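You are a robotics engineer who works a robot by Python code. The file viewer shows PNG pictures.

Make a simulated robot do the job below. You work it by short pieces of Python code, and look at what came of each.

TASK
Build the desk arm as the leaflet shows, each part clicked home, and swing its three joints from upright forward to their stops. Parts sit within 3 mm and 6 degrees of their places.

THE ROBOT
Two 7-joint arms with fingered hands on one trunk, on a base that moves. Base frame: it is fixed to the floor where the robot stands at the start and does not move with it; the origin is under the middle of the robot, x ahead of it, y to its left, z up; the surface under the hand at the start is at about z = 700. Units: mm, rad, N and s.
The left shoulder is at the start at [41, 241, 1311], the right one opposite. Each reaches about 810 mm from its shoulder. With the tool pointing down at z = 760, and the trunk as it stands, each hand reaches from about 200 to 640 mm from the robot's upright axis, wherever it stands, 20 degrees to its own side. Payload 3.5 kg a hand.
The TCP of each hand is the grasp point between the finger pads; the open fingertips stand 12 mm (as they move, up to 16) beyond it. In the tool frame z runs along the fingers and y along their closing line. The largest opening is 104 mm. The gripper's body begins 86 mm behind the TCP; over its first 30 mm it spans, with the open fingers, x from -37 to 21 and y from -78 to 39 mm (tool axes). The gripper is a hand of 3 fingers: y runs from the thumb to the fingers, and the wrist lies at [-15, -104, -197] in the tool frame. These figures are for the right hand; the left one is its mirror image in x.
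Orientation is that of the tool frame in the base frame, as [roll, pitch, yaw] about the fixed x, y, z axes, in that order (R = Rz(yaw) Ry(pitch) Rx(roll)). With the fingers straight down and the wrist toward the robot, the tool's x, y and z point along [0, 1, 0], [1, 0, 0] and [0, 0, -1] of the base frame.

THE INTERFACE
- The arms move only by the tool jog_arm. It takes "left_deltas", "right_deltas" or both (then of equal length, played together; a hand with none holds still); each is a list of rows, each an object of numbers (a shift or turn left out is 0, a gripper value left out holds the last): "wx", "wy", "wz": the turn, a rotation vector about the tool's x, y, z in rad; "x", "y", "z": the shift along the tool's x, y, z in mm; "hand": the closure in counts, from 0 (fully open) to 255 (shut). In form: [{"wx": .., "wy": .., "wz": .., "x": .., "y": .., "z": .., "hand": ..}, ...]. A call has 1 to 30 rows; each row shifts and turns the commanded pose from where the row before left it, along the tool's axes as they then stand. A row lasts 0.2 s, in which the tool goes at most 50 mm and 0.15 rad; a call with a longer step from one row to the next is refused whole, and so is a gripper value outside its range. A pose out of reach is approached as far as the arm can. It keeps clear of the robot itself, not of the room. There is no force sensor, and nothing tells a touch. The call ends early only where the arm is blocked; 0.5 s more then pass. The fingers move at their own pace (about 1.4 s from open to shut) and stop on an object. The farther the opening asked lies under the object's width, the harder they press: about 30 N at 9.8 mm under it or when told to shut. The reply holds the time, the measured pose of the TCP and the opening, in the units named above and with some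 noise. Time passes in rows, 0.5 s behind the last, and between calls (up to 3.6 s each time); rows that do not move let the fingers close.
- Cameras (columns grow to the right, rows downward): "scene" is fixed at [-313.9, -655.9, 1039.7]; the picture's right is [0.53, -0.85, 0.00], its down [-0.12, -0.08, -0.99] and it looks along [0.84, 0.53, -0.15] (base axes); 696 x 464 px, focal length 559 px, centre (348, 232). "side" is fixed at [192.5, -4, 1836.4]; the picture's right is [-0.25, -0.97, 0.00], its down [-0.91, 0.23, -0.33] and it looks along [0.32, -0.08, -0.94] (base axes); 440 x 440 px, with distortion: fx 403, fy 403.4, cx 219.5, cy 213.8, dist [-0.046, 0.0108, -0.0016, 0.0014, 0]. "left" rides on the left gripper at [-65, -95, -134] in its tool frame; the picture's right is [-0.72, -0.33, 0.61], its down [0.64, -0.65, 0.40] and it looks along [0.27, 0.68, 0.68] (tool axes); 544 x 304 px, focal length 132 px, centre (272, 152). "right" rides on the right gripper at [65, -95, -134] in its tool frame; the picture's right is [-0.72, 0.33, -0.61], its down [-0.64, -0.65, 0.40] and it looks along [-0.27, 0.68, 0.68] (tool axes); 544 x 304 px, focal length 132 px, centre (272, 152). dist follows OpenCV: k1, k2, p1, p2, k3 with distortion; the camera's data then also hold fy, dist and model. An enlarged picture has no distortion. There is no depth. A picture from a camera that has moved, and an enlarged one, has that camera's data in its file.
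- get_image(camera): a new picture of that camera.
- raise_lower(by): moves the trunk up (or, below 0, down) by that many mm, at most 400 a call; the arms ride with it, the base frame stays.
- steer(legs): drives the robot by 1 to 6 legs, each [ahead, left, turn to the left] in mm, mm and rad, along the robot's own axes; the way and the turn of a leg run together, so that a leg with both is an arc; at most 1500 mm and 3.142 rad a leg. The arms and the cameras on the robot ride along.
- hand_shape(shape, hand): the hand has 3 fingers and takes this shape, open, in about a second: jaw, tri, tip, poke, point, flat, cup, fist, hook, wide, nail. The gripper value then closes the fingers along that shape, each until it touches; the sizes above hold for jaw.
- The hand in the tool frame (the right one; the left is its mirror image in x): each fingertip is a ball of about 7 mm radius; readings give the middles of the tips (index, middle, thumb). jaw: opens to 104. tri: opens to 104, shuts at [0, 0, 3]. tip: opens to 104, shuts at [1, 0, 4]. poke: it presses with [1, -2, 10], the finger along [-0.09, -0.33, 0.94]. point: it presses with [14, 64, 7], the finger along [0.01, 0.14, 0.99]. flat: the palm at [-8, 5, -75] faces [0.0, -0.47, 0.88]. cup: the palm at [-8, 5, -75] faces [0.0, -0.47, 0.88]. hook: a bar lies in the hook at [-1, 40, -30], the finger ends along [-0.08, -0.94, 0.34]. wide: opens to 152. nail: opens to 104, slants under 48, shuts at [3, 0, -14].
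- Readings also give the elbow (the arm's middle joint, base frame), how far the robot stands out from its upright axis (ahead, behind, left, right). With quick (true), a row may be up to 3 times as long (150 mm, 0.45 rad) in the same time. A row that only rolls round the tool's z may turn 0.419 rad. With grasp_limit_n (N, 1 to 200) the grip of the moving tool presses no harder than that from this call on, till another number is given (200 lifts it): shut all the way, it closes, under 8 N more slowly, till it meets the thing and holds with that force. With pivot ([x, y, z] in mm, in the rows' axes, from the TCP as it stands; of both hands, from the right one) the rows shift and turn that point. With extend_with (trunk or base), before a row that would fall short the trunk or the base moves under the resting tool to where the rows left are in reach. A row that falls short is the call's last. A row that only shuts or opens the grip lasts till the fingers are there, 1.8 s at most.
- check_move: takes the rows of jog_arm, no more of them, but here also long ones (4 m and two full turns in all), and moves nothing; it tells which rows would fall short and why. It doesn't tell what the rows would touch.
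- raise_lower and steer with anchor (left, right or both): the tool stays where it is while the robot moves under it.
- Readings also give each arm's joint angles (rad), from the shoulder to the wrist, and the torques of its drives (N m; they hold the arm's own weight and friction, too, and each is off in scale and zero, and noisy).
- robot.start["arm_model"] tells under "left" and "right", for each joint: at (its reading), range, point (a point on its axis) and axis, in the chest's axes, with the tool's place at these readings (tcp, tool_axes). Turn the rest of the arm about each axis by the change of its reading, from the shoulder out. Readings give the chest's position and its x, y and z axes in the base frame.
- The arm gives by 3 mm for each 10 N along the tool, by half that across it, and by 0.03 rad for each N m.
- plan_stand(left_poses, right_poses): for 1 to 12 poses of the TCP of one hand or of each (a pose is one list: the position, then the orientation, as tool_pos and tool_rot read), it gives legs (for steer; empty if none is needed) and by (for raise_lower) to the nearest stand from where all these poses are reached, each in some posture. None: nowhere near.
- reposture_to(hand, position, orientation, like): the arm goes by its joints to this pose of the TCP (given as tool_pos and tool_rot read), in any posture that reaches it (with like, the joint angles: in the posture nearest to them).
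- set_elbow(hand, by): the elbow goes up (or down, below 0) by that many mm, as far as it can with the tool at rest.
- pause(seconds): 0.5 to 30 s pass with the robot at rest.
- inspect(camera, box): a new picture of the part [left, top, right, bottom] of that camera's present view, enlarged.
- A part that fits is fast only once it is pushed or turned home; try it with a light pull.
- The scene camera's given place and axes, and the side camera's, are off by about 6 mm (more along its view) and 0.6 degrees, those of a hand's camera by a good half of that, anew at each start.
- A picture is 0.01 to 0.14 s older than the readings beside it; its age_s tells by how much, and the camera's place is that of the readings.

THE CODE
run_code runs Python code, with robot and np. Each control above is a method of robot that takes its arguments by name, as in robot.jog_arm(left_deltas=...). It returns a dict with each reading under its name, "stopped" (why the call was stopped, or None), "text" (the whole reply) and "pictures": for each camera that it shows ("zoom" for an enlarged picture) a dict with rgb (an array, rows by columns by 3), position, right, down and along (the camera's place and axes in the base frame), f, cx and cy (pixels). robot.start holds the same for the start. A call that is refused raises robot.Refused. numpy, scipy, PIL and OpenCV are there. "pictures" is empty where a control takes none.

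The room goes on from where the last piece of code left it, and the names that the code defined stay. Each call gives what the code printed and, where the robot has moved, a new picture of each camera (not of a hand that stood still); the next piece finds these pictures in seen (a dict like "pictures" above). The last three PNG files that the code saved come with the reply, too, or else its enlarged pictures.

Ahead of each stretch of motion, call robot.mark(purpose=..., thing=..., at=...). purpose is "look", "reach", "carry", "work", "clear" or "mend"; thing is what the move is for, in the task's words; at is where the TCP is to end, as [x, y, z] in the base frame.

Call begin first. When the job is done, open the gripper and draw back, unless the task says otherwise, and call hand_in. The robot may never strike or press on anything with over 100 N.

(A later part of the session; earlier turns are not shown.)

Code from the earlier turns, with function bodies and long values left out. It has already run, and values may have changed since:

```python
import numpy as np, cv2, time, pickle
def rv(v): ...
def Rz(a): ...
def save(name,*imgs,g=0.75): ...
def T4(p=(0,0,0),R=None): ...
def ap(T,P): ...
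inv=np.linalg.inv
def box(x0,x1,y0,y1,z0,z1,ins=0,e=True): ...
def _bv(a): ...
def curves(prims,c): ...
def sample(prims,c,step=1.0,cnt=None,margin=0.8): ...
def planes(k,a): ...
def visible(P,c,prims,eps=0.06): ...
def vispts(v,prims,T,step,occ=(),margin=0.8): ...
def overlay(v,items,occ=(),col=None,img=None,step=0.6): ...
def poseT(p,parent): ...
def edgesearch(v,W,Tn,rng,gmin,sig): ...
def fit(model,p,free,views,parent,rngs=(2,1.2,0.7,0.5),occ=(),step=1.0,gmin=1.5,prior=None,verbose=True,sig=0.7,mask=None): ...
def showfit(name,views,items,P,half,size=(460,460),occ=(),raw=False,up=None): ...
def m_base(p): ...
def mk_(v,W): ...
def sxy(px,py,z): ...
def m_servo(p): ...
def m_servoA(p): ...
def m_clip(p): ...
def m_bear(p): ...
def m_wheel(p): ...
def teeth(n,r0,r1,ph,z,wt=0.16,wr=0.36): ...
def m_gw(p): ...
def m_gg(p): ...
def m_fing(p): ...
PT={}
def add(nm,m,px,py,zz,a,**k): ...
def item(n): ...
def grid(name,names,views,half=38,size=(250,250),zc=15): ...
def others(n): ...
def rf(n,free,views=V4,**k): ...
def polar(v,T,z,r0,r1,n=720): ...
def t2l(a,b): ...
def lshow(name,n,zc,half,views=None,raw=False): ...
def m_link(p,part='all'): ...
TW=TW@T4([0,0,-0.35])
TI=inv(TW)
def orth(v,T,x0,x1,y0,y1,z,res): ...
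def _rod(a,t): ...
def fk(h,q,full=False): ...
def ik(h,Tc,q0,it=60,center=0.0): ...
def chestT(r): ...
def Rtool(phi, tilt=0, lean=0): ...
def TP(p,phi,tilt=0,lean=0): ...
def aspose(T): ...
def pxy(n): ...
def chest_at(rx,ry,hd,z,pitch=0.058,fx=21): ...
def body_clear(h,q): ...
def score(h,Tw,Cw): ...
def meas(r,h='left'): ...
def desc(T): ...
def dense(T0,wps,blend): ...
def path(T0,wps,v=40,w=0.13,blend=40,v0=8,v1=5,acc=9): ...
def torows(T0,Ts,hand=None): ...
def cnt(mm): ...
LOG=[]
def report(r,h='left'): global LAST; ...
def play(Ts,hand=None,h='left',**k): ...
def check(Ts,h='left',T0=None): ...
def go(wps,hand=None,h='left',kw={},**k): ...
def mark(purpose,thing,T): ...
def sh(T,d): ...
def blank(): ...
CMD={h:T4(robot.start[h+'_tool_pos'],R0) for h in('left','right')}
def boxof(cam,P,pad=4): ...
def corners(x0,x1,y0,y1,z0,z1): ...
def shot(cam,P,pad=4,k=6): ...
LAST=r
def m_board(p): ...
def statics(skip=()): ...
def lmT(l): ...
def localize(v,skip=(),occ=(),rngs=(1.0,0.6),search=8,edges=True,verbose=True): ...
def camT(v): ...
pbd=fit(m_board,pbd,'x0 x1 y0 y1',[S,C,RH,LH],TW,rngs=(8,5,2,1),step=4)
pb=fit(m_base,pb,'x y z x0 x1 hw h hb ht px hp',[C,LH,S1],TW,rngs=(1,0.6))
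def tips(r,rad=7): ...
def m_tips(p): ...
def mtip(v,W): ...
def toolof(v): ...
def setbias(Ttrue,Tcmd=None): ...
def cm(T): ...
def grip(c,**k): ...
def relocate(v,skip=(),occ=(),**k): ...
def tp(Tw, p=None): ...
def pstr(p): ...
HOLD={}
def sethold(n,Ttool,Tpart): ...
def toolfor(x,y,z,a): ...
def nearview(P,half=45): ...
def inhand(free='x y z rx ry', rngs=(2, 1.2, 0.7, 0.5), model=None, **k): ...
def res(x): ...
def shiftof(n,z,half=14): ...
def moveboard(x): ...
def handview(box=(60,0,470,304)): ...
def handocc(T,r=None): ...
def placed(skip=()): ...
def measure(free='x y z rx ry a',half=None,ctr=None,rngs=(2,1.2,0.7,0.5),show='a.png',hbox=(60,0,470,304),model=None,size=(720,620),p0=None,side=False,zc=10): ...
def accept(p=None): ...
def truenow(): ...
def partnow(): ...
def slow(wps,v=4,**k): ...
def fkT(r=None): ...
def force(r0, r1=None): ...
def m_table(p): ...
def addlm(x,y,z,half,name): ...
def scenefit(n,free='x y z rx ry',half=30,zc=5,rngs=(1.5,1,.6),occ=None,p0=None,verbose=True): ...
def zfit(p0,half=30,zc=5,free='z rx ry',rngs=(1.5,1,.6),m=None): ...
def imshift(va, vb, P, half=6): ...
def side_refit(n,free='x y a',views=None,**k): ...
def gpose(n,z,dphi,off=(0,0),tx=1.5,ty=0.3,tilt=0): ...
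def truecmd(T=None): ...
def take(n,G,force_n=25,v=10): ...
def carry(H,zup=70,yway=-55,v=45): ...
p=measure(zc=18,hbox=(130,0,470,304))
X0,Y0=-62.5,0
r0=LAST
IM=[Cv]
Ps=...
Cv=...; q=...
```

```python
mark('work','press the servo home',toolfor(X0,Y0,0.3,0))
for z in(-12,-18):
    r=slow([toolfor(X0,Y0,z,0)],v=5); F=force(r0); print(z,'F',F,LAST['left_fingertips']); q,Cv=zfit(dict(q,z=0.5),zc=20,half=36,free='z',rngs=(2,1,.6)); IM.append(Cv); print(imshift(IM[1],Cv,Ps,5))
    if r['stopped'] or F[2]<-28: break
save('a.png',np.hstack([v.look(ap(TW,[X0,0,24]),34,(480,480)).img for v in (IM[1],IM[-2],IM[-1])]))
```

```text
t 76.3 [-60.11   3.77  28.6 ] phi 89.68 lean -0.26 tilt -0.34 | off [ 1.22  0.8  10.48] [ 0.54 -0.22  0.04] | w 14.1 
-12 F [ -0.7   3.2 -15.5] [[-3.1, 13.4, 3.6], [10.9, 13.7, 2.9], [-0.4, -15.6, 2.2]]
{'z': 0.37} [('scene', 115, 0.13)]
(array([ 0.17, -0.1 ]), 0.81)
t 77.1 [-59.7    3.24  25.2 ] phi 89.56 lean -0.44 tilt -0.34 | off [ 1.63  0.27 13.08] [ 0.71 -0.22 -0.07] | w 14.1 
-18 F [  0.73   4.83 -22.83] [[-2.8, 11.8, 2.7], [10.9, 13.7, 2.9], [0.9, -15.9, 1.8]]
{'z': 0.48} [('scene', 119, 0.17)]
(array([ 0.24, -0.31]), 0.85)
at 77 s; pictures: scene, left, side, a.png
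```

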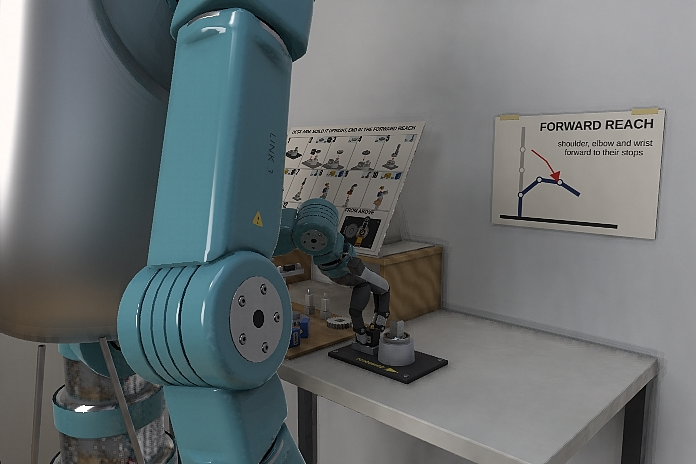

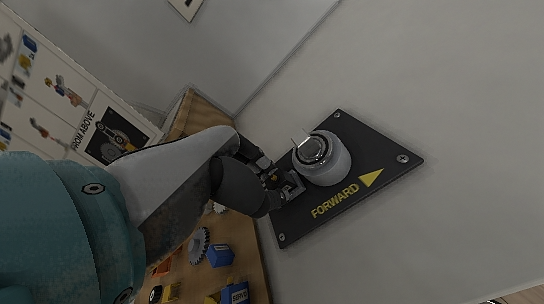

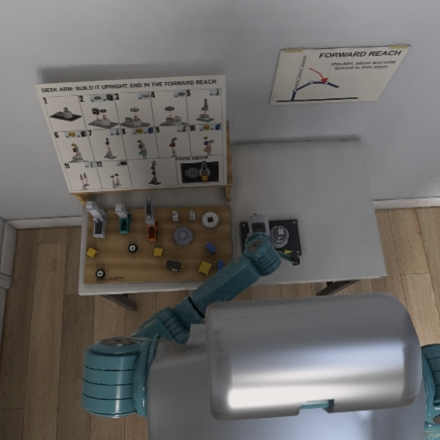

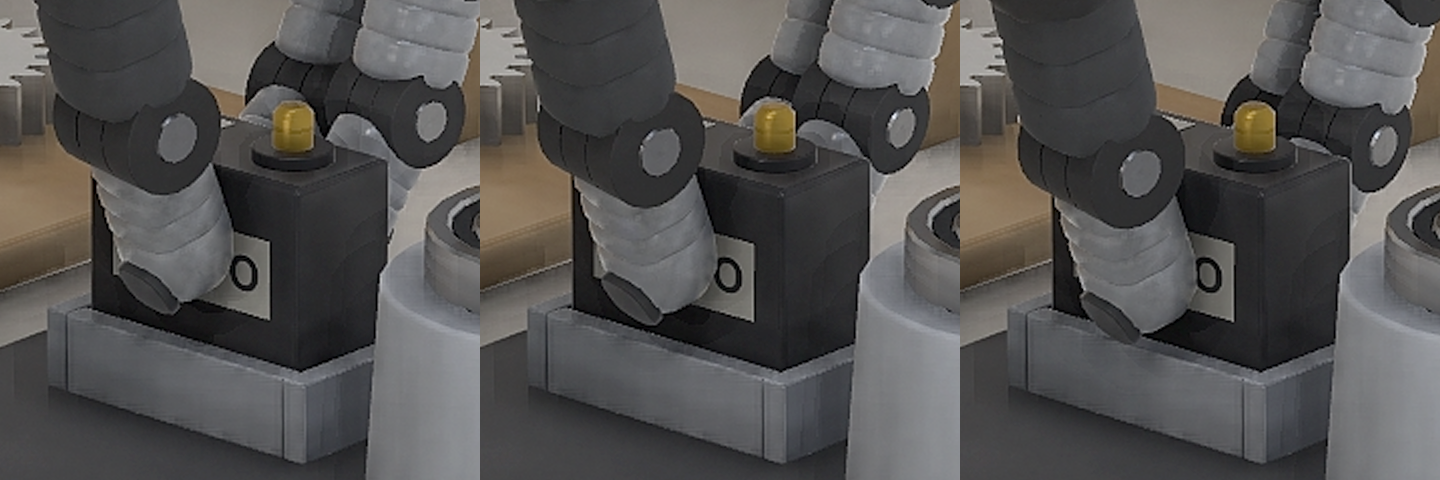

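```python
mark('work','try the servo with a light pull',toolfor(X0,Y0,-1.5,0))
Cz=IM[-1]; Pk=ap(TW,[-56,-27,36])
for z in(-3.5,-1.0):
    slow([toolfor(X0,Y0,z,0)],v=5); print(z,'F',force(r0)); q,Cv=zfit(dict(q,z=1),zc=20,half=36,free='z',rngs=(2,1,.6)); print(imshift(Cz,Cv,Ps,3.5),'knuckle',imshift(Cz,Cv,Pk,6))
save('a.png',np.hstack([v.look(ap(TW,[X0,0,24]),34,(480,480)).img for v in (Cz,Cv)]))
```

```text
t 78.5 [-60.86   3.43  26.5 ] phi 89.50 lean 0.03 tilt -0.17 | off [ 0.48  0.46 -0.12] [ 0.25 -0.05 -0.13] | w 13.3 
-3.5 F [-5.13 -1.66  1.31]
{'z': 2.12} [('scene', 127, 0.26)]
(array([-0.93,  1.53]), 0.95) knuckle (array([-0.69,  1.98]), 0.99)
t 79.1 [-61.09   3.59  27.  ] phi 89.45 lean 0.09 tilt -0.17 | off [ 0.24  0.62 -2.12] [ 0.19 -0.05 -0.19] | w 13.4 
-1.0 F [-3.66 -0.6   2.21]
{'z': 2.61} [('scene', 126, 0.21)]
(array([-1.45,  2.39]), 0.95) knuckle (array([-0.73,  2.59]), 0.99)
at 79 s; pictures: scene, side, a.png
```

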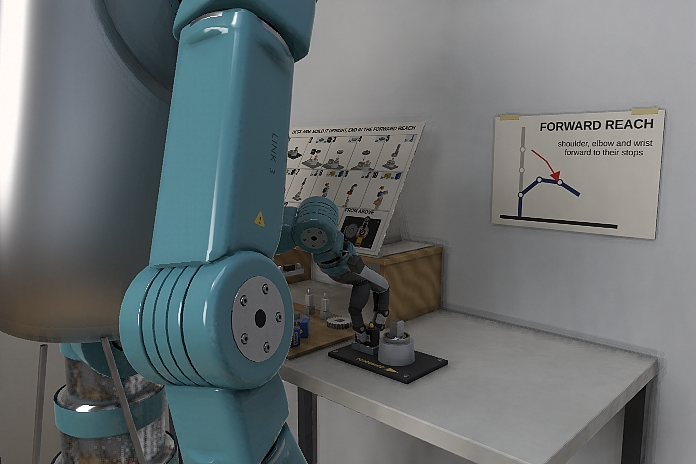

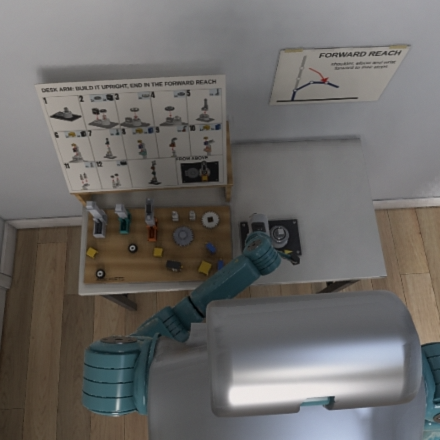

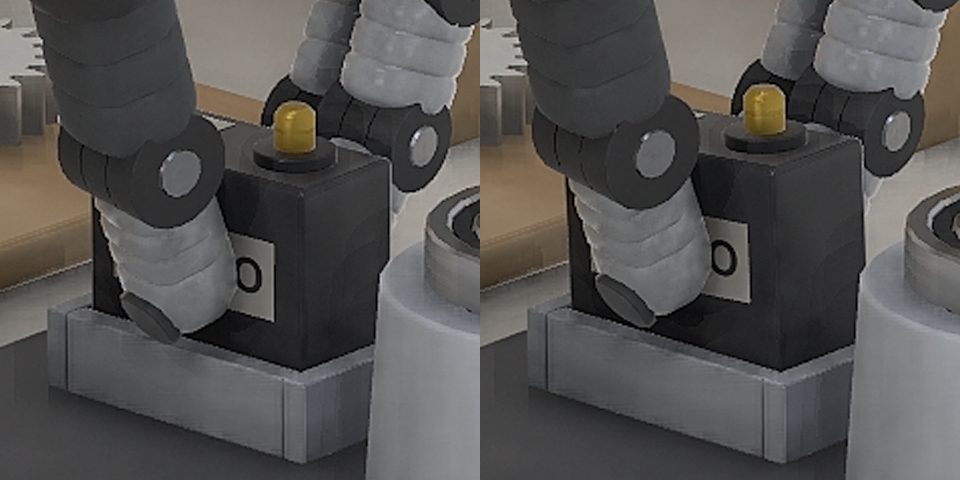

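```python
for z in(2,5.5):
    slow([toolfor(X0+1.0,Y0+0.3,z,0)],v=5); print(z,'F',force(r0),LAST['left_joint torques']); q,Cv=zfit(dict(q,z=min(z+3,q['z']+2)),zc=20,half=36,free='z',rngs=(3,2,1,.6))
save('a.png',np.hstack([v.look(ap(TW,[X0,0,24]),34,(480,480)).img for v in (Cz,Cv)]))
```

```text
t 79.7 [-60.04   3.38  28.2 ] phi 89.56 lean 0.15 tilt -0.06 | off [ 0.3   0.11 -3.92] [ 0.13  0.07 -0.07] | w 13.4 
2 F [-2.49 -0.57  3.13] [6.51, -4.53, 0.57, 5.44, -0.84, -0.16, -0.02]
{'z': 4.57} [('scene', 145, 0.26)]
t 80.4 [-60.93   3.82  34.  ] phi 89.56 lean 0.15 tilt 0.06 | off [-0.6   0.55 -1.62] [ 0.13  0.18 -0.07] | w 13.4 
5.5 F [-3.3  -1.89  3.3 ] [5.77, -4.04, 0.48, 5.58, -0.62, 0.01, 0.0]
{'z': 8.89} [('scene', 156, 0.28)]
at 80 s; pictures: scene, left, side, a.png
```

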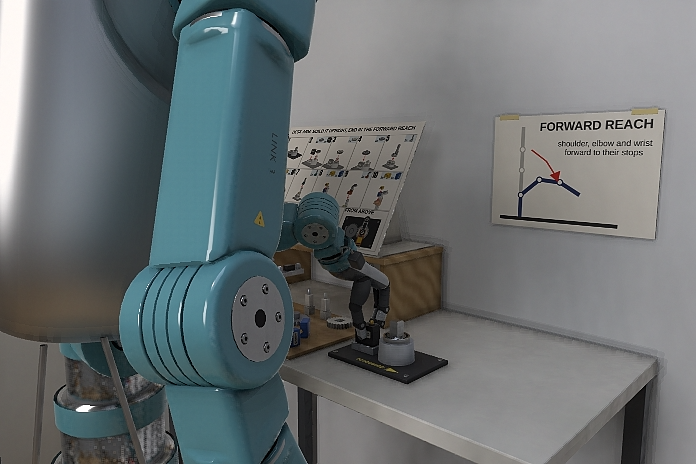

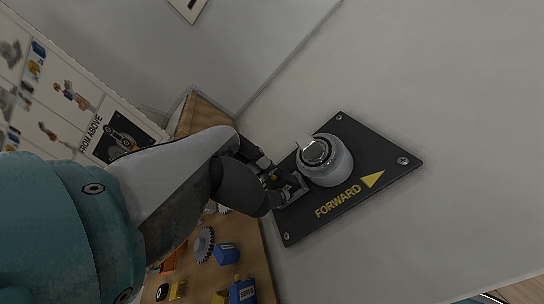

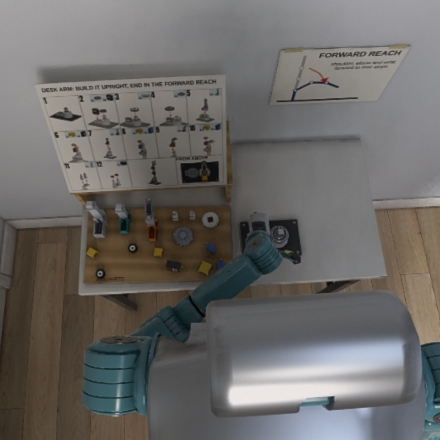

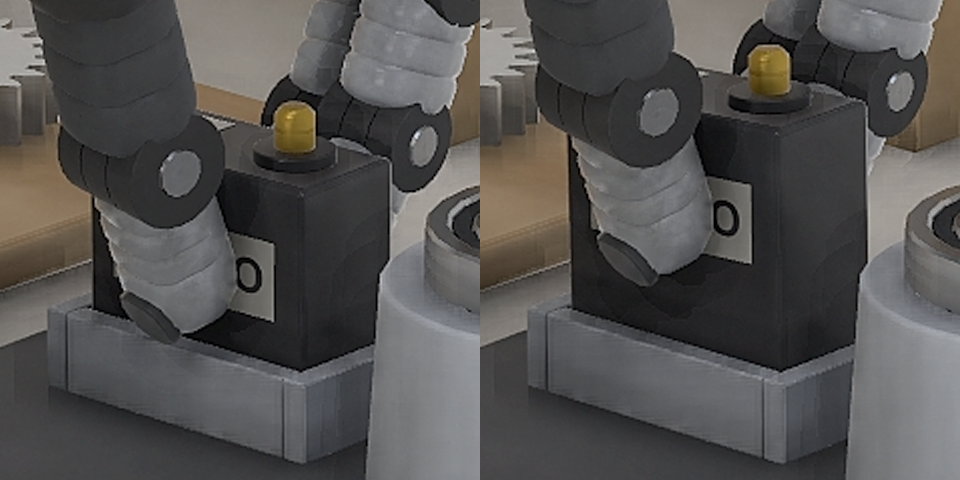

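```python
mark('mend','servo: lift it clear and set it in again',toolfor(X0+1,Y0,14,0))
slow([toolfor(X0+1.0,Y0+0.3,14,0)],v=5)
p=measure(zc=18,hbox=(130,0,470,304),p0=dict(z=17.5),rngs=(3,2,1,.6),size=(560,480))
```

```text
t 81.3 [-61.72   2.04  44.  ] phi 89.67 lean 0.15 tilt 0.06 | off [-1.38 -1.23 -0.12] [0.13 0.18 0.04] | w 13.9 
loc: 9 pts 0.18, 1702 edges 0.26; sd [0.07 0.09 0.06] ex [0.56 0.52 1.8 ] [0.26 0.01 0.07]
true - reading [-0.88 -1.23  0.18] [ 0.09 -0.09  0.01]
{'x': -64.78, 'y': -1.02, 'z': 17.89, 'rx': -0.21, 'ry': 1.35, 'a': 3.98} [('left', 198, 0.1), ('scene', 229, 0.13)]
at 81 s; pictures: scene, left, side, a.png
```

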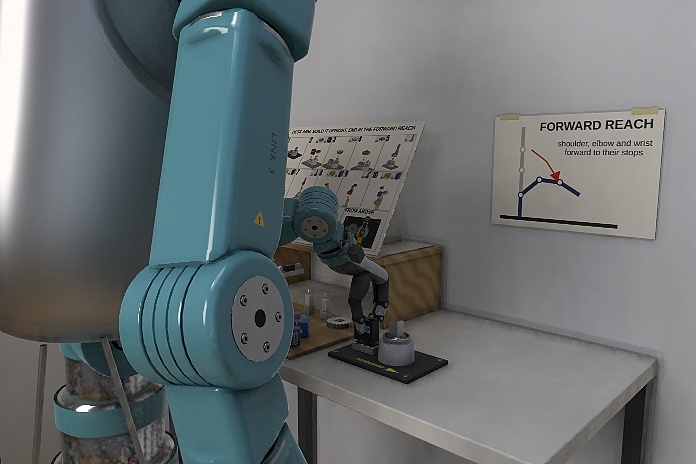

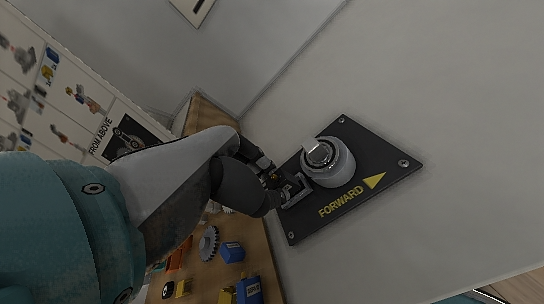

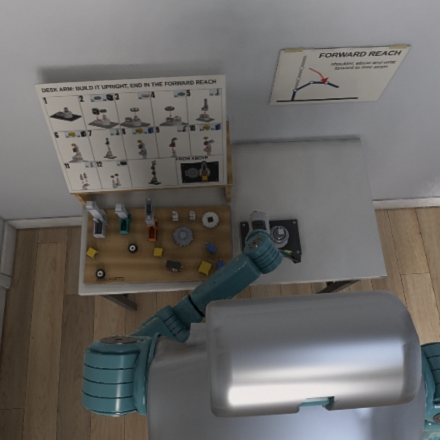

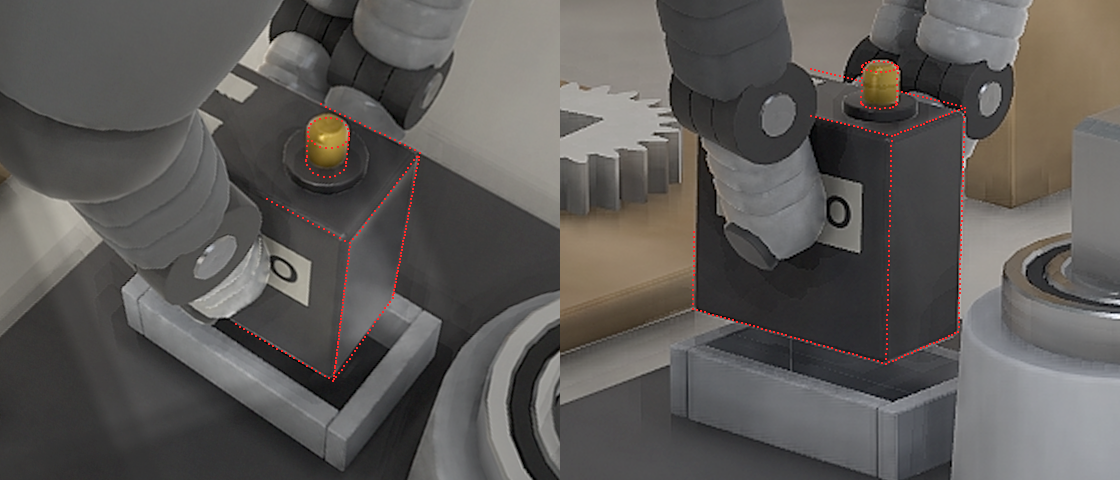

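```python
accept()
mark('mend','servo: set it in again',toolfor(X0,Y0,0.3,0))
slow([toolfor(X0,Y0,14,0),toolfor(X0,Y0,-1.5,0)],v=3,blend=1); print(force(r0))
q,Cv=zfit(dict(p,x=X0,y=Y0,z=1,rx=0,ry=0,a=0),zc=20,half=36,free='z',rngs=(3,2,1,.6))
assert q['z']<1.5
PT['sA'][1].update(x=X0,y=Y0,z=0.4,a=0,placed=True)
P0=TP([-67,0,38.4+13.5],90); mark('work','press the servo home',P0)
c=CMD['left']
play([sh(c,[0,0,1])],hand={0:cnt(30)})
r=go([sh(c,[0,0,16]),cm(P0)],v=8,v0=5,v1=3,acc=4,blend=6)
r=grip(cnt(3)); r0=LAST; print(r['left_fingertips'])
def cshot(c,half=36): return shot('scene',corners(c[0]-half*.7,c[0]+half*.7,c[1]-half*.7,c[1]+half*.7,c[2]-half,c[2]+half),1)
Cz=cshot([X0,0,28]); Pl=ap(TW,[-52,-10,24]); IM=[Cz]
for dz in(-12,-21,-29):
    r=slow([sh(P0,[0,0,dz])],v=5); F=force(r0); Cv=cshot([X0,0,28]); IM.append(Cv); print(dz,'F',F,imshift(Cz,Cv,Pl,5),r['left_fingertips'])
    if r['stopped'] or F[2]<-38: break
save('a.png',np.hstack([v.look(ap(TW,[X0,0,32]),36,(380,420)).img for v in IM]))
```

```text
moved in hand [-2.9  -0.51  3.87] [-0.33  1.5   3.64]
true [-62.6    0.82  44.18] phi 89.68 lean 0.06 tilt -0.03 bias [-2.26 -2.45  0.06] [0.22 0.09 0.05]
t 83.1 [-57.8   3.4  34.5] phi 85.45 lean -0.43 tilt -1.55 | off [ 0.75 -0.68  9.72] [ 0.48 -0.09 -0.21] | w 15.0 
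[  2.46   4.57 -18.53]
{'z': 1.23} [('scene', 64, 0.26)]
t 83.7 [-57.97   4.28  25.7 ] phi 85.54 lean 0.21 tilt -1.32 | off [ 0.59  0.2  -0.08] [-0.14  0.18 -0.11] | w 19.3 
t 85.2 [-66.24   2.81  50.7 ] phi 90.02 lean 0.44 tilt -0.29 | off [-1.5   0.36 -1.14] [-0.21 -0.19  0.06] | w 30.5 
t 87.0 [-66.22   2.72  50.2 ] phi 89.90 lean 0.44 tilt -0.23 | off [-1.48  0.27 -1.64] [-0.21 -0.13 -0.05] | w 4.3 
[[-6.1, 5.4, 2.1], [11.0, 5.5, 1.8], [0.2, -5.4, 1.0]]
t 88.3 [-65.95   3.99  45.3 ] phi 89.90 lean 0.26 tilt -0.52 | off [-1.21  1.54  5.46] [-0.04 -0.42 -0.05] | w 2.7 
-12 F [  1.16   1.17 -10.54] (array([-1.06, -3.95]), 0.83) [[-6.4, 7.7, 4.4], [10.8, 7.5, 4.1], [0.2, -6.6, 2.2]]
t 89.4 [-63.77   4.3   42.1 ] phi 89.85 lean -0.15 tilt -0.74 | off [ 0.97  1.85 11.26] [ 0.37 -0.65 -0.11] | w 3.3 
-21 F [  0.27  -0.61 -21.68] (array([-0.44, -1.67]), 0.87) [[-6.4, 7.7, 4.4], [10.8, 7.5, 4.1], [1.2, -6.0, 2.0]]
t 90.5 [-63.91   9.87  38.7 ] phi 89.91 lean -0.43 tilt -0.92 | off [ 0.83  7.42 15.86] [ 0.66 -0.82 -0.04] | w 3.8 
-29 F [ -0.39  -6.13 -27.79] (array([0.95, 1.16]), 0.87) [[-6.0, 8.3, 3.6], [10.8, 7.5, 4.1], [-1.5, -3.9, 1.2]]
at 91 s; pictures: scene, left, side, a.png
```

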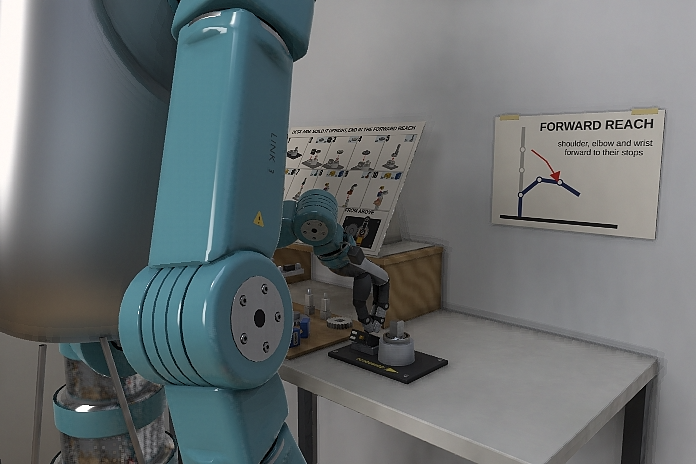

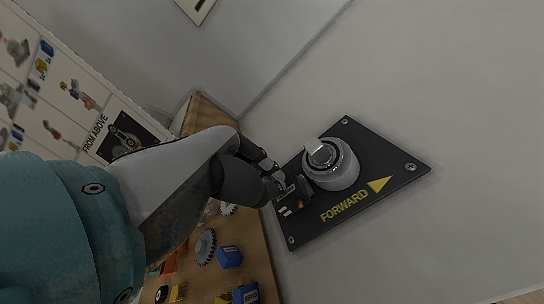

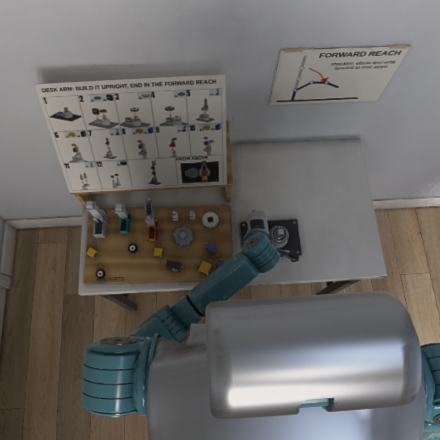

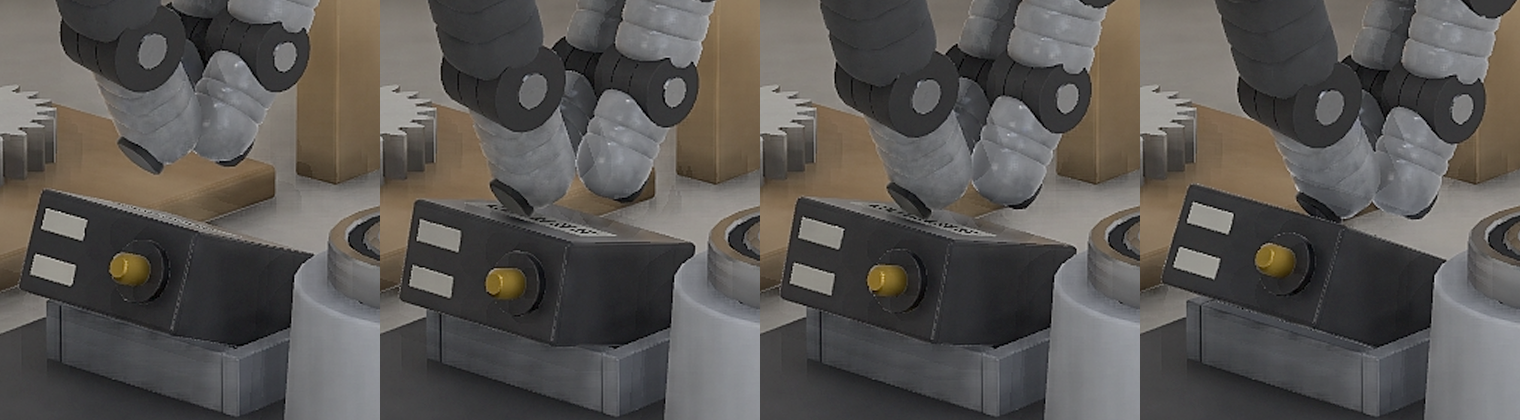

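```python
mark('mend','servo: take the hand off it',sh(P0,[0,0,25]))
r=go([cm(sh(P0,[0,2,-5])),cm(sh(P0,[0,0,25]))],v=8,v0=5,v1=4,acc=3,blend=5)
PT['sA'][1]['placed']=False
v=handview((130,0,470,304)); T=relocate(v,skip=['sA']); setbias(T)
Cv=cshot([X0,0,25],45); Sv=shot('side',corners(-110,-20,-50,50,0,50))
def poseT(p,parent):
    return parent@T4([p['x'],p['y'],p['z']],rv(np.radians([p.get('rx',0),p.get('ry',0),0]))@Rz(np.radians(p.get('a',0))))
ps=dict(PT['sA'][1],x=-62,y=18,z=19,rx=78,ry=0,a=0)
showfit('a.png',[v,Cv,Sv],[(m_servoA(ps),poseT(ps,TW)),(m_base(pb),poseT(pb,TW))],ap(TW,[X0,0,22]),45,(510,510),raw=True);
```

```text
t 93.0 [-65.57   0.91  74.4 ] phi 89.90 lean 0.32 tilt -0.23 | off [-0.83 -1.55 -2.44] [-0.1  -0.13 -0.05] | w 3.8 
loc: 12 pts 0.19, 2278 edges 0.24; sd [0.07 0.07 0.05] ex [ 0.07 -1.23  1.72] [-0.01  0.    0.11]
true - reading [-0.65 -1.61  1.74] [-0.08 -0.03  0.03]
true [-66.22  -0.71  76.14] phi 89.93 lean 0.41 tilt -0.26 bias [-1.48 -3.16 -0.7 ] [-0.18 -0.17 -0.02]
at 93 s; pictures: scene, left, side, a.png
```

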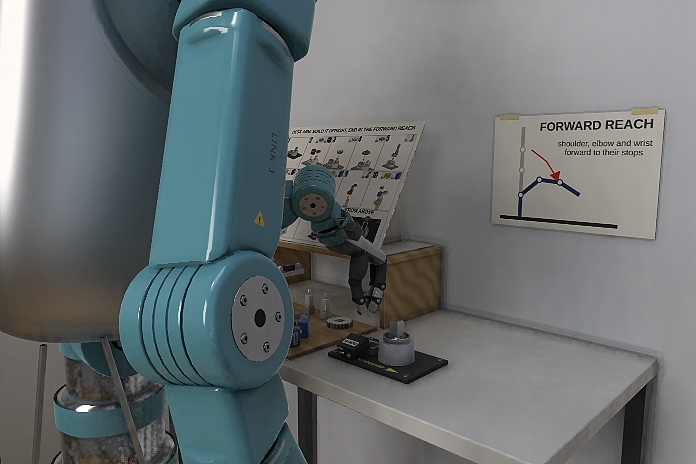

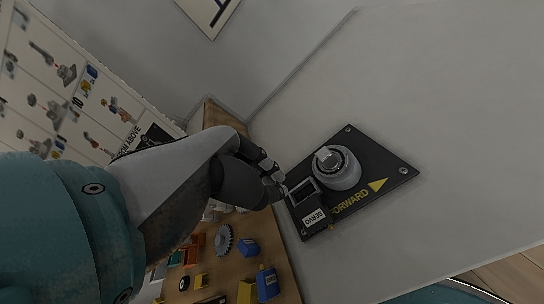

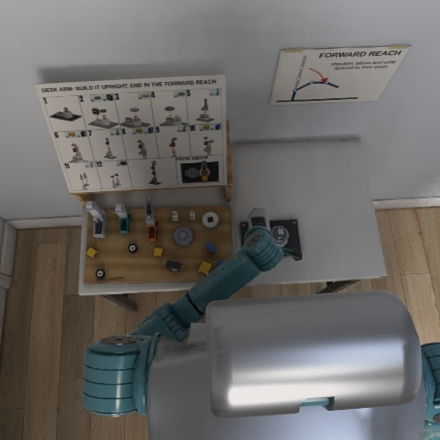

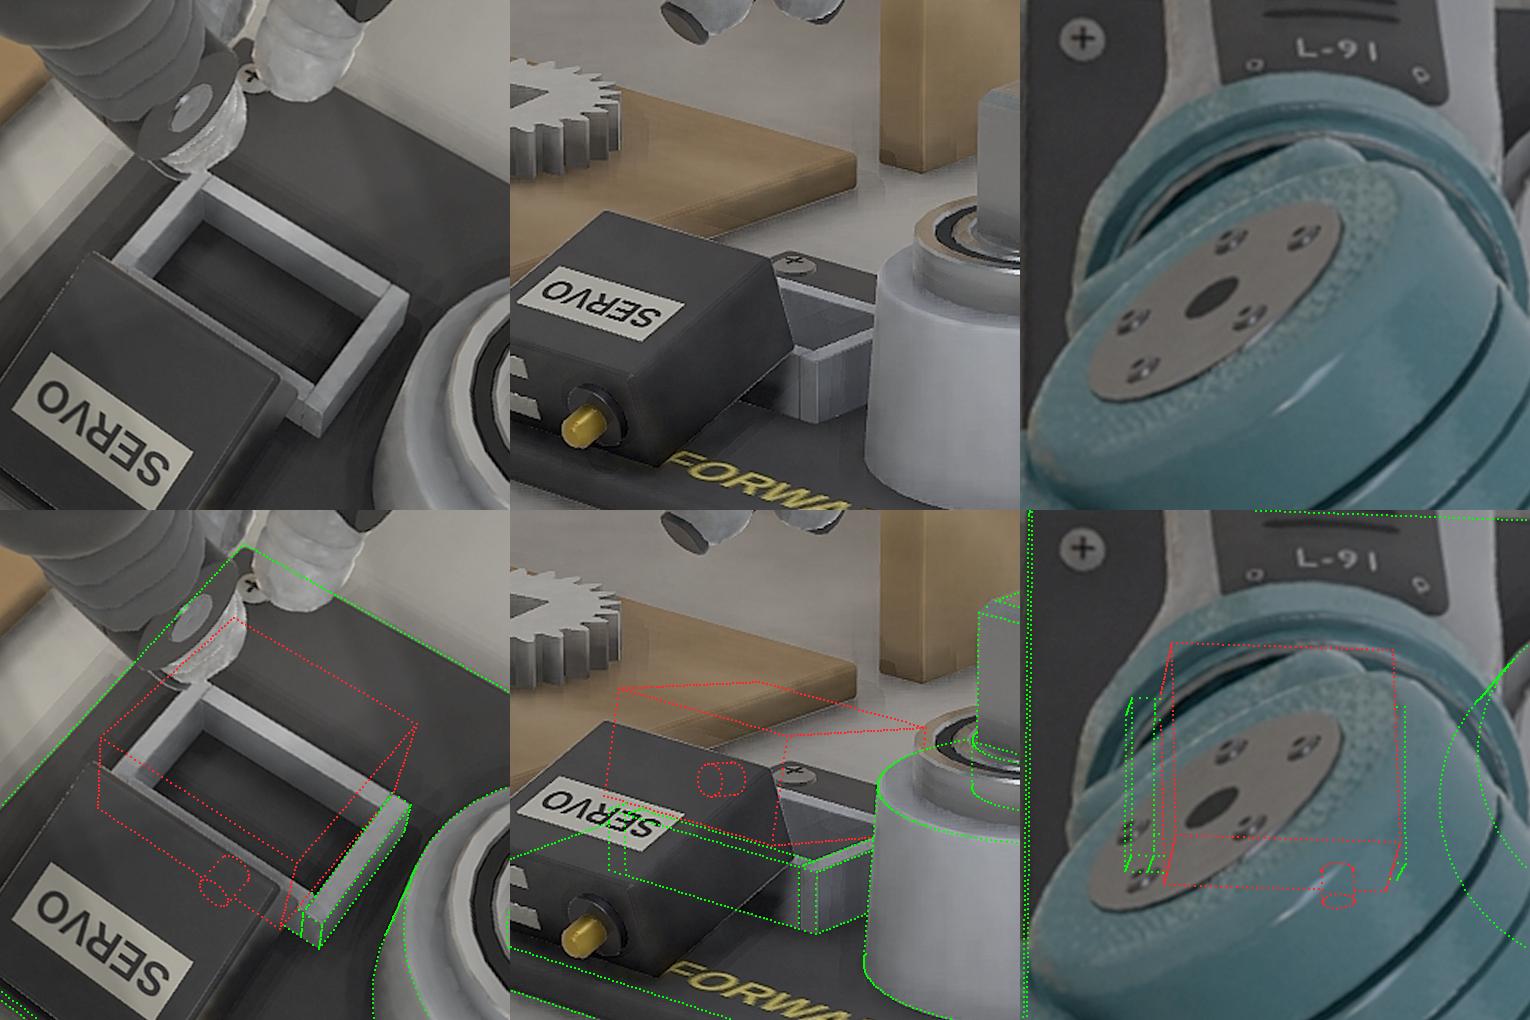

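```python
Cv=cshot([-66,-30,15],45)
PAR=TW@T4([-64,-14.5,21],rv([np.radians(108),0,0]))
ps=dict(PT['sA'][1],x=0,y=0,z=0,rx=0,ry=0,a=0)
ps=fit(m_servoA,ps,'x y z rx ry a',[v,Cv],PAR,occ=placed(),rngs=(5,4,3,2,1,.6))
Tsv=poseT(ps,PAR); print((TI@Tsv)[:3])
showfit('a.png',[v,Cv],[(m_servoA(ps),Tsv)],ap(TW,[-66,-30,15]),42,(510,440),occ=placed());
lib = r'''
def handballs(w,shape='jaw'):
    # spheres (centre, radius) in the left tool frame
    y=7+w/2; yt=-(8+w/2); k=w/104; L=[]
    def chain(pts):
        for (a,ra),(b,rb) in zip(pts[:-1],pts[1:]):
            for t in np.linspace(0,1,5): L.append((np.array(a)*(1-t)+np.array(b)*t,ra*(1-t)+rb*t))
    fing=[(-6,-7,-9,-13),(10.7,12,15,17)] if shape=='jaw' else [(0,-2,-6,-13)]
    for x0,x1,x2,x3 in fing:
        chain([((x0,y,4),7),((x1,y+11.5-8*k,-12),8.3),((x2,y+19.5-22*k,-37),9),((x3,25,-88),11)]); L.append((np.array([x0,y+3,10.]),3))
    if shape!='jaw': chain([((17,25,-88),11),((12,32,-35),9),((9,6,-28),8),((9,-3,-45),7)])
    chain([((0,yt,3),8.3),((0,yt-10+8*k,-19),9.5),((0,-22-22*k,-56),17),((0,-35,-85),25)]); L.append((np.array([0,yt-3,10.]),3))
    for x in(-2,14): chain([((x,15,-100),21),((x,-40,-125),24),((x,-70,-160),30)])
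    chain([((15,-85,-175),42),((15,-140,-240),45)]); chain([((-65,-95,-142),22),((-40,-100,-170),12)])
    return np.array([l[0] for l in L]),np.array([l[1] for l in L])
def sdist(P,k,a):
    if k=='box':
        d=np.abs(P-np.array([a[0]+a[1],a[2]+a[3],a[4]+a[5]])/2)-np.array([a[1]-a[0],a[3]-a[2],a[5]-a[4]])/2
    elif k=='cyl': d=np.c_[np.hypot(P[:,0]-a[0],P[:,1]-a[1])-max(a[2],a[3]),np.abs(P[:,2]-(a[4]+a[5])/2)-(a[5]-a[4])/2]
    else: return np.full(len(P),1e3)
    return np.linalg.norm(np.maximum(d,0),axis=1)+np.minimum(d.max(1),0)
def room():
    return {'base':(m_base(pb),poseT(pb,TW)),'board':(m_board(pbd),poseT(pbd,TW)),'table':([box(-572,303,-127,320,-45,-8)],TW),
      'shelf':([box(-575,-124,117,320,118,138),box(-140,-124,120,320,-8,130),box(-575,-558,120,320,-8,130)],TW),'leaflet':([box(-560,-140,0,10,0,302)],TW@T4([0,117,137],rv([-np.radians(30),0,0])))}
def clearance(Ts,w,skip=(),shape='jaw',lim=8,show=True):
    c,rad=handballs(w,shape); obs=room(); obs.update({n:item(n) for n in PT}); out={}
    Ts=Ts if isinstance(Ts,list) else [Ts]; W=np.vstack([ap(T,c) for T in Ts]); R=np.tile(rad,len(Ts))
    for n,(pr,To) in obs.items():
        if n in skip: continue
        P=ap(inv(To),W); d=np.min([sdist(P,k,a) for k,a,e in pr],0)-R; i=d.argmin()
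        if d[i]<lim: out[n]=(round(float(d[i]),1),np.round(c[i%len(c)]).astype(int).tolist(),int(i//len(c)))
    if show: print('clear',out)
    return out
def reach(T,q0=None):
    Tc=inv(chestT(LAST))@T; best=None
    for s in([q0] if q0 is not None else [LAST['left_joint angles'],[0.6,0.4,-0.4,1.5,0.2,-1.2,0.2],[0.9,1.0,-1.0,1.5,0.8,-1.0,0.0]]):
        q,e,m=ik('left',Tc,s,it=40,center=0.3); sc=min(m.min(),q[3]-0.45,body_clear('left',q)/60+0.2) if e<2 else -e/100
        if best is None or sc>best[0]: best=(round(float(sc),2),np.round(q,2))
    return best
'''
open('lib12.py','w').write(lib); exec(lib)
def sgrasp(beta,zc=19,yc=0):   # tool in the servo's frame: closing along its length, beta from its own top
    return T4([0,yc,zc],Rtool(0,beta))@T4([-2,0.3,0])
for beta in(45,50,55,-45,-50,-55):
    G=Tsv@sgrasp(beta); print(beta,desc(G),ap(TI,ap(G,[0,0,-100]))-ap(TI,G[:3,3]))
```

```text
{'x': 1.16, 'y': 1.03, 'z': 1.64, 'rx': -0.46, 'ry': -0.18, 'a': -0.38} [('left', 237, 0.16), ('scene', 292, 0.25)]
[[  1.     0.01  -0.   -62.84]
 [ -0.    -0.3   -0.95 -16.38]
 [ -0.01   0.95  -0.3   21.48]]
45 [-62.6  -32.72  14.82] phi -0.06 lean 0.14 tilt 152.54 [ -0.7  -46.11 -88.73]
50 [-62.6  -32.64  14.98] phi -0.06 lean 0.11 tilt 157.54 [ -0.71 -38.2  -92.41]
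55 [-62.6  -32.58  15.15] phi -0.06 lean 0.09 tilt 162.54 [ -0.73 -30.   -95.39]
-45 [-62.61 -35.41  13.97] phi -0.06 lean 0.38 tilt 62.54 [  0.25 -88.74  46.11]
-50 [-62.61 -35.57  14.06] phi -0.06 lean 0.38 tilt 57.54 [  0.31 -84.38  53.66]
-55 [-62.61 -35.71  14.16] phi -0.06 lean 0.39 tilt 52.54 [  0.37 -79.38  60.81]
at 93 s; pictures: a.png
```

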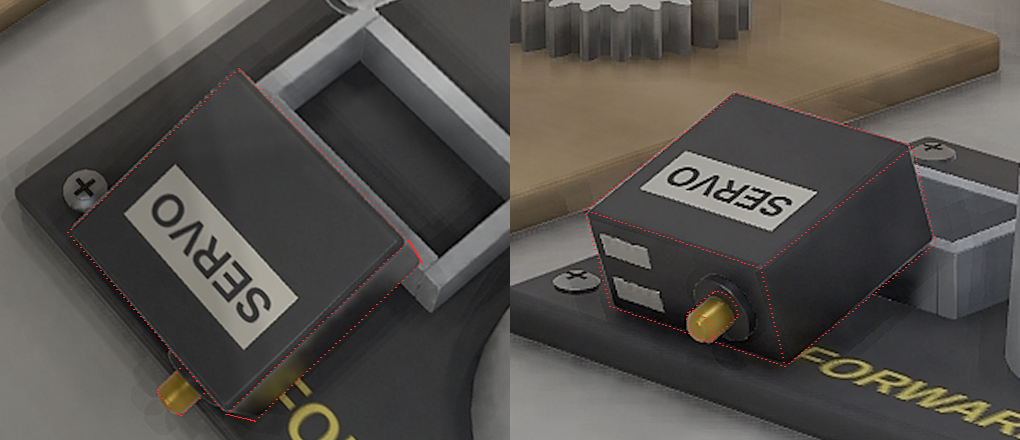

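```python
def sgrasp(beta,zc=20,yc=1.0): return T4([0,yc,zc],Rtool(0,beta))@T4([-2,0.3,-3.5])
for beta in(-55,-50,-45):
    G=Tsv@sgrasp(beta); print(beta,desc(G),reach(G),ap(sgrasp(beta),[[-6,26,4],[10.7,26,4],[0,-28,3]])[:,1:].ravel()); clearance([G,G@T4([0,0,-30])],50,skip=['sA'])
    for (x,y,a) in((-62,-95,15),(-62,-92,25),(-80,-92,20),(-30,-95,20)):
        Ts_=TW@T4([x,y,-8],Rz(np.radians(a))); D=Ts_@sgrasp(beta); G2=Ts_@T4([0,0,30],Rtool(90))
        print('   ',(x,y,a),reach(D),reach(G2)[0],clearance([D,D@T4([0,0,-30])],52,skip=['sA'],show=False))
```

```text
-55 [-62.59 -39.74  16.94] phi -0.06 lean 0.39 tilt 52.54 (0.74, array([ 0.42,  0.42, -1.39,  1.77, -0.6 , -0.72,  0.05])) [-4.   26.27  5.58 12.59  0.26 21.93]
clear {'base': (2.1, [-6, 32, 4], 0)}
    (-62, -95, 15) (0.44, array([ 0.7 ,  0.17, -1.01,  0.89,  1.79, -1.26, -0.7 ])) -0.35 {'base': (7.6, [15, 42, -37], 1), 'table': (5.6, [11, 33, 4], 0), 'shelf': (-13.9, [15, -140, -240], 1), 'leaflet': (-14.0, [15, -140, -240], 1)}
    (-62, -92, 25) (0.63, array([ 0.59,  0.27, -0.94,  1.08,  1.76, -1.12, -0.58])) -0.67 {'base': (4.4, [12, 40, -12], 0), 'table': (5.6, [11, 33, 4], 0)}
    (-80, -92, 20) (0.57, array([ 0.59,  0.23, -0.85,  1.02,  1.68, -1.27, -0.64])) -0.42 {'base': (5.3, [12, 40, -12], 0), 'table': (5.6, [11, 33, 4], 0), 'shelf': (-1.7, [15, -140, -240], 1), 'leaflet': (-1.2, [15, -140, -240], 1)}
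    (-30, -95, 20) (0.48, array([ 0.63,  0.11, -0.89,  0.93,  1.65, -1.21, -0.62])) -0.58 {'base': (-4.9, [14, 41, -24], 1), 'table': (5.6, [11, 33, 4], 0), 'shelf': (1.0, [15, -140, -240], 1), 'leaflet': (1.4, [15, -140, -240], 1), 'bear': (-7.0, [15, 42, -37], 1)}
-50 [-62.59 -39.77  16.59] phi -0.06 lean 0.38 tilt 57.54 (0.78, array([ 0.38,  0.41, -1.39,  1.73, -0.78, -0.71,  0.11])) [-4.53 25.81  6.21 13.01  0.1  21.85]
clear {'base': (1.7, [-6, 32, 4], 0)}
    (-62, -95, 15) (0.59, array([ 0.63,  0.19, -0.92,  1.04,  1.63, -1.25, -0.64])) -0.35 {'table': (6.0, [11, 33, 4], 0), 'leaflet': (7.2, [15, -140, -240], 1)}
    (-62, -92, 25) (0.71, array([ 0.59,  0.31, -0.99,  1.2 ,  1.69, -1.04, -0.51])) -0.67 {'base': (5.6, [12, 39, -8], 0), 'table': (6.0, [11, 33, 4], 0)}
    (-80, -92, 20) (0.7, array([ 0.63,  0.31, -1.  ,  1.15,  1.73, -1.13, -0.6 ])) -0.42 {'base': (6.8, [12, 40, -12], 0), 'table': (6.0, [11, 33, 4], 0)}
    (-30, -95, 20) (0.59, array([ 0.66,  0.19, -1.03,  1.06,  1.69, -1.09, -0.56])) -0.58 {'base': (-2.0, [16, 37, -50], 0), 'table': (6.0, [11, 33, 4], 0), 'bear': (-1.2, [14, 41, -31], 1)}
-45 [-62.6  -39.78  16.24] phi -0.06 lean 0.38 tilt 62.54 (0.8, array([ 0.46,  0.4 , -1.54,  1.68, -0.94, -0.79,  0.29])) [-5.01 25.3   6.8  13.49 -0.06 21.77]
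clear {'base': (1.4, [-6, 32, 4], 0)}
    (-62, -95, 15) (0.68, array([ 0.68,  0.27, -1.07,  1.16,  1.67, -1.11, -0.59])) -0.35 {'table': (6.3, [11, 36, 10], 0)}
    (-62, -92, 25) (0.76, array([ 0.6 ,  0.35, -1.04,  1.3 ,  1.62, -0.96, -0.45])) -0.67 {'base': (6.7, [12, 39, -8], 0), 'table': (6.3, [11, 36, 10], 0)}
    (-80, -92, 20) (0.76, array([ 0.63,  0.36, -1.04,  1.26,  1.67, -1.05, -0.54])) -0.42 {'table': (6.3, [11, 36, 10], 0)}
    (-30, -95, 20) (0.63, array([ 0.65,  0.23, -1.07,  1.18,  1.61, -1.02, -0.49])) -0.58 {'base': (2.0, [16, 37, -50], 0), 'table': (6.3, [11, 36, 10], 0), 'bear': (3.6, [14, 41, -31], 1)}
at 93 s; pictures: none, as the robot has not moved
```

```python
beta=-47
out=[]
for (x,y,z) in[(-112,-85,-8),(-120,-60,-8),(-120,-20,-8),(-75,-75,-8),(-75,-36,.3),(-365,-75,0),(-400,-70,0),(-430,-65,0),(-460,-50,0),(-260,-45,0)]:
    for a in(-10,0,10,20,30,45):
        Ts_=TW@T4([x,y,z],Rz(np.radians(a))); D=Ts_@sgrasp(beta); G2=Ts_@T4([0,0,30],Rtool(90))
        c1=clearance([D,D@T4([0,0,-25])],52,skip=['sA'],show=False,lim=5); c2=clearance(G2,34,skip=['sA'],show=False,lim=5)
        if c1 or c2: continue
        print((x,y,a),reach(D)[0],reach(G2))
```

```text
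(-400, -70, 30) 0.56 (0.3, array([-0.29,  0.68, -0.34,  2.22, -0.2 , -1.34,  1.32]))
(-400, -70, 45) 0.73 (0.33, array([-0.27,  0.41, -0.23,  2.19, -0.35, -1.49,  1.28]))
(-430, -65, 30) 0.4 (0.32, array([ 0.06,  1.13, -0.85,  2.19, -0.05, -1.31,  1.81]))
(-460, -50, 45) 0.35 (0.39, array([ 0.08,  1.09, -0.77,  2.12,  0.05, -1.43,  1.91]))
at 93 s; pictures: none, as the robot has not moved
```

```python
beta=-48
G=Tsv@sgrasp(beta); pre=G@T4([0,0,-26])
mid=TP([-68,-55,85],40,30)
Ts=path(CMD['left'],[cm(mid),cm(pre)],v=22,w=0.14,blend=30,v0=10,v1=8)
clearance([truecmd(T) for T in Ts],52,skip=['sA']); ok=check(Ts); print(len(Ts),ok)
if ok:
    mark('mend','servo: take it by its end faces',G)
    r=play(Ts,hand={1:cnt(53)},grasp_limit_n=25); print(r['left_joint angles'],r['left_elbow'])
    v=handview((100,0,470,304)); T=relocate(v,skip=['sA'],occ=[(m_servoA(ps),Tsv)]); setbias(T)
    Cv=cshot([-66,-40,25],55)
    showfit('a.png',[v,Cv],[(m_servoA(ps),Tsv),(tips(r),T),(tips(r),G)],ap(TW,[-64,-42,20]),55,(620,520));
```

```text
clear {}
15 True
t 96.4 [-62.66 -60.73  28.6 ] phi -0.18 lean 0.56 tilt 59.82 | off [-1.62 -1.69 -1.73] [ 0.1   0.03 -0.15] | w 52.5 
[0.546, 0.426, -1.667, 1.798, -0.826, -0.916, 0.286] [332.1, 212.8, 937.7]
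loc: 17 pts 0.13, 534 edges 0.30; sd [0.09 0.1  0.07] ex [-1.46 -4.39  0.34] [-0.13  0.19  0.04]
true - reading [-0.42 -1.23  1.36] [-0.05 -0.07  0.18]
true [-63.08 -61.96  29.96] phi -0.01 lean 0.51 tilt 59.78 bias [-2.04 -2.92 -0.37] [ 0.05 -0.03  0.03]
at 96 s; pictures: scene, left, side, a.png
```

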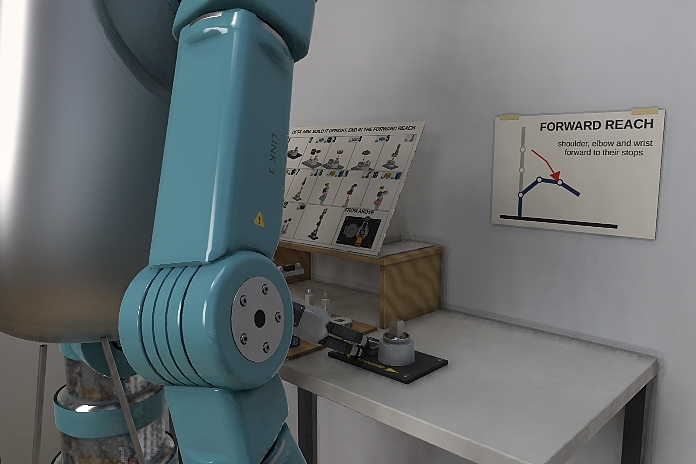

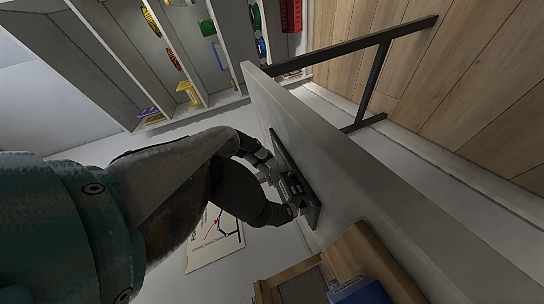

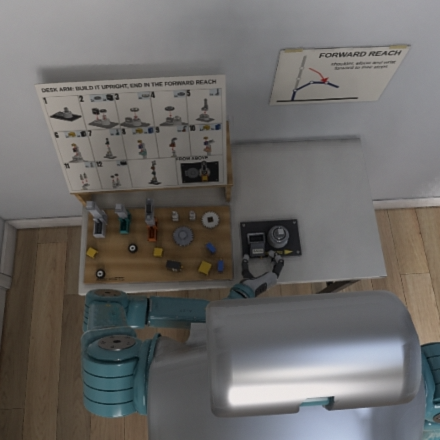

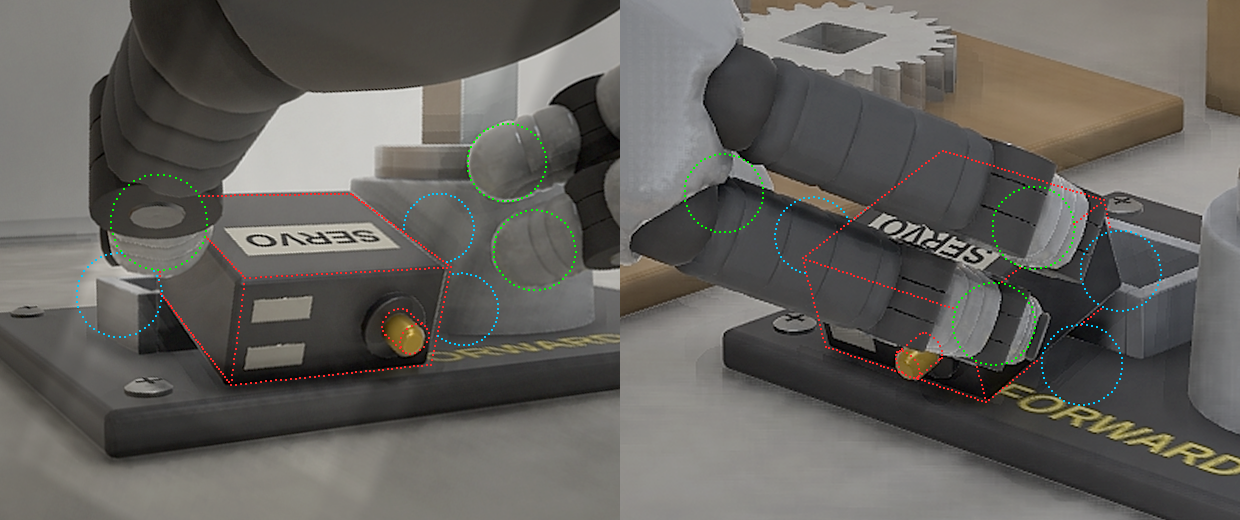

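```python
go([cm(G)],v=8,v0=5,v1=2,acc=3); r0=LAST
r=grip(255,grasp_limit_n=20); print(r['left_fingertips'])
assert 30<r['left_width']<42
sethold('sA',truecmd(),Tsv)
r=go([sh(CMD['left'],[0,-6,22])],v=8,v0=4,v1=4,acc=3); print(r['left_fingertips'])
v=handview((100,0,470,304)); Tp=toolof(v)@HOLD['T']; T=relocate(v,skip=['sA'],occ=[(m_servoA(ps),Tp)]); setbias(T); Tp=T@HOLD['T']
Cv=cshot([-64,-42,36],50)
q=fit(m_servoA,dict(PT['sA'][1],x=0,y=0,z=0,rx=0,ry=0,a=0),'x y z rx ry a',[v,Cv],Tp,occ=[handocc(T)],rngs=(2.5,1.5,1,.6))
Tq=poseT(q,Tp); showfit('a.png',[v,Cv],[(m_servoA(ps),Tq),(tips(r),T)],ap(TW,[-64,-42,36]),45,(620,480));
```

```text
t 97.9 [-62.3  -37.86  15.3 ] phi -0.21 lean 0.46 tilt 59.65 | off [-1.75 -1.01 -1.52] [ 0.15  0.06 -0.13] | w 52.5 
t 99.5 [-62.52 -37.8   15.2 ] phi -0.21 lean 0.46 tilt 59.53 | off [-1.96 -0.95 -1.62] [ 0.04  0.06 -0.13] | w 33.5 
[[-6.1, 22.4, 3.3], [10.9, 22.6, 4.0], [0.3, -25.8, 3.2]]
in tool [16.19 -0.3  17.63]
t 100.6 [-63.07 -43.5   37.2 ] phi -0.21 lean 0.46 tilt 59.53 | off [-2.51 -0.65 -1.62] [ 0.04  0.06 -0.13] | w 32.9 
[[-6.1, 22.4, 3.3], [10.9, 22.6, 4.0], [0.3, -25.8, 3.2]]
loc: 15 pts 0.11, 629 edges 0.29; sd [0.08 0.07 0.05] ex [-0.65 -4.36  1.94] [0.09 0.11 0.14]
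true - reading [-0.86 -1.71 -0.59] [0.11 0.04 0.05]
true [-63.93 -45.21  36.61] phi -0.16 lean 0.50 tilt 59.64 bias [-3.37 -2.36 -2.2 ] [ 0.15  0.1  -0.08]
{'x': -0.49, 'y': 0.61, 'z': -0.75, 'rx': 0.9, 'ry': -1.05, 'a': 0.72} [('left', 159, 0.14), ('scene', 109, 0.19)]
at 101 s; pictures: scene, left, side, a.png
```

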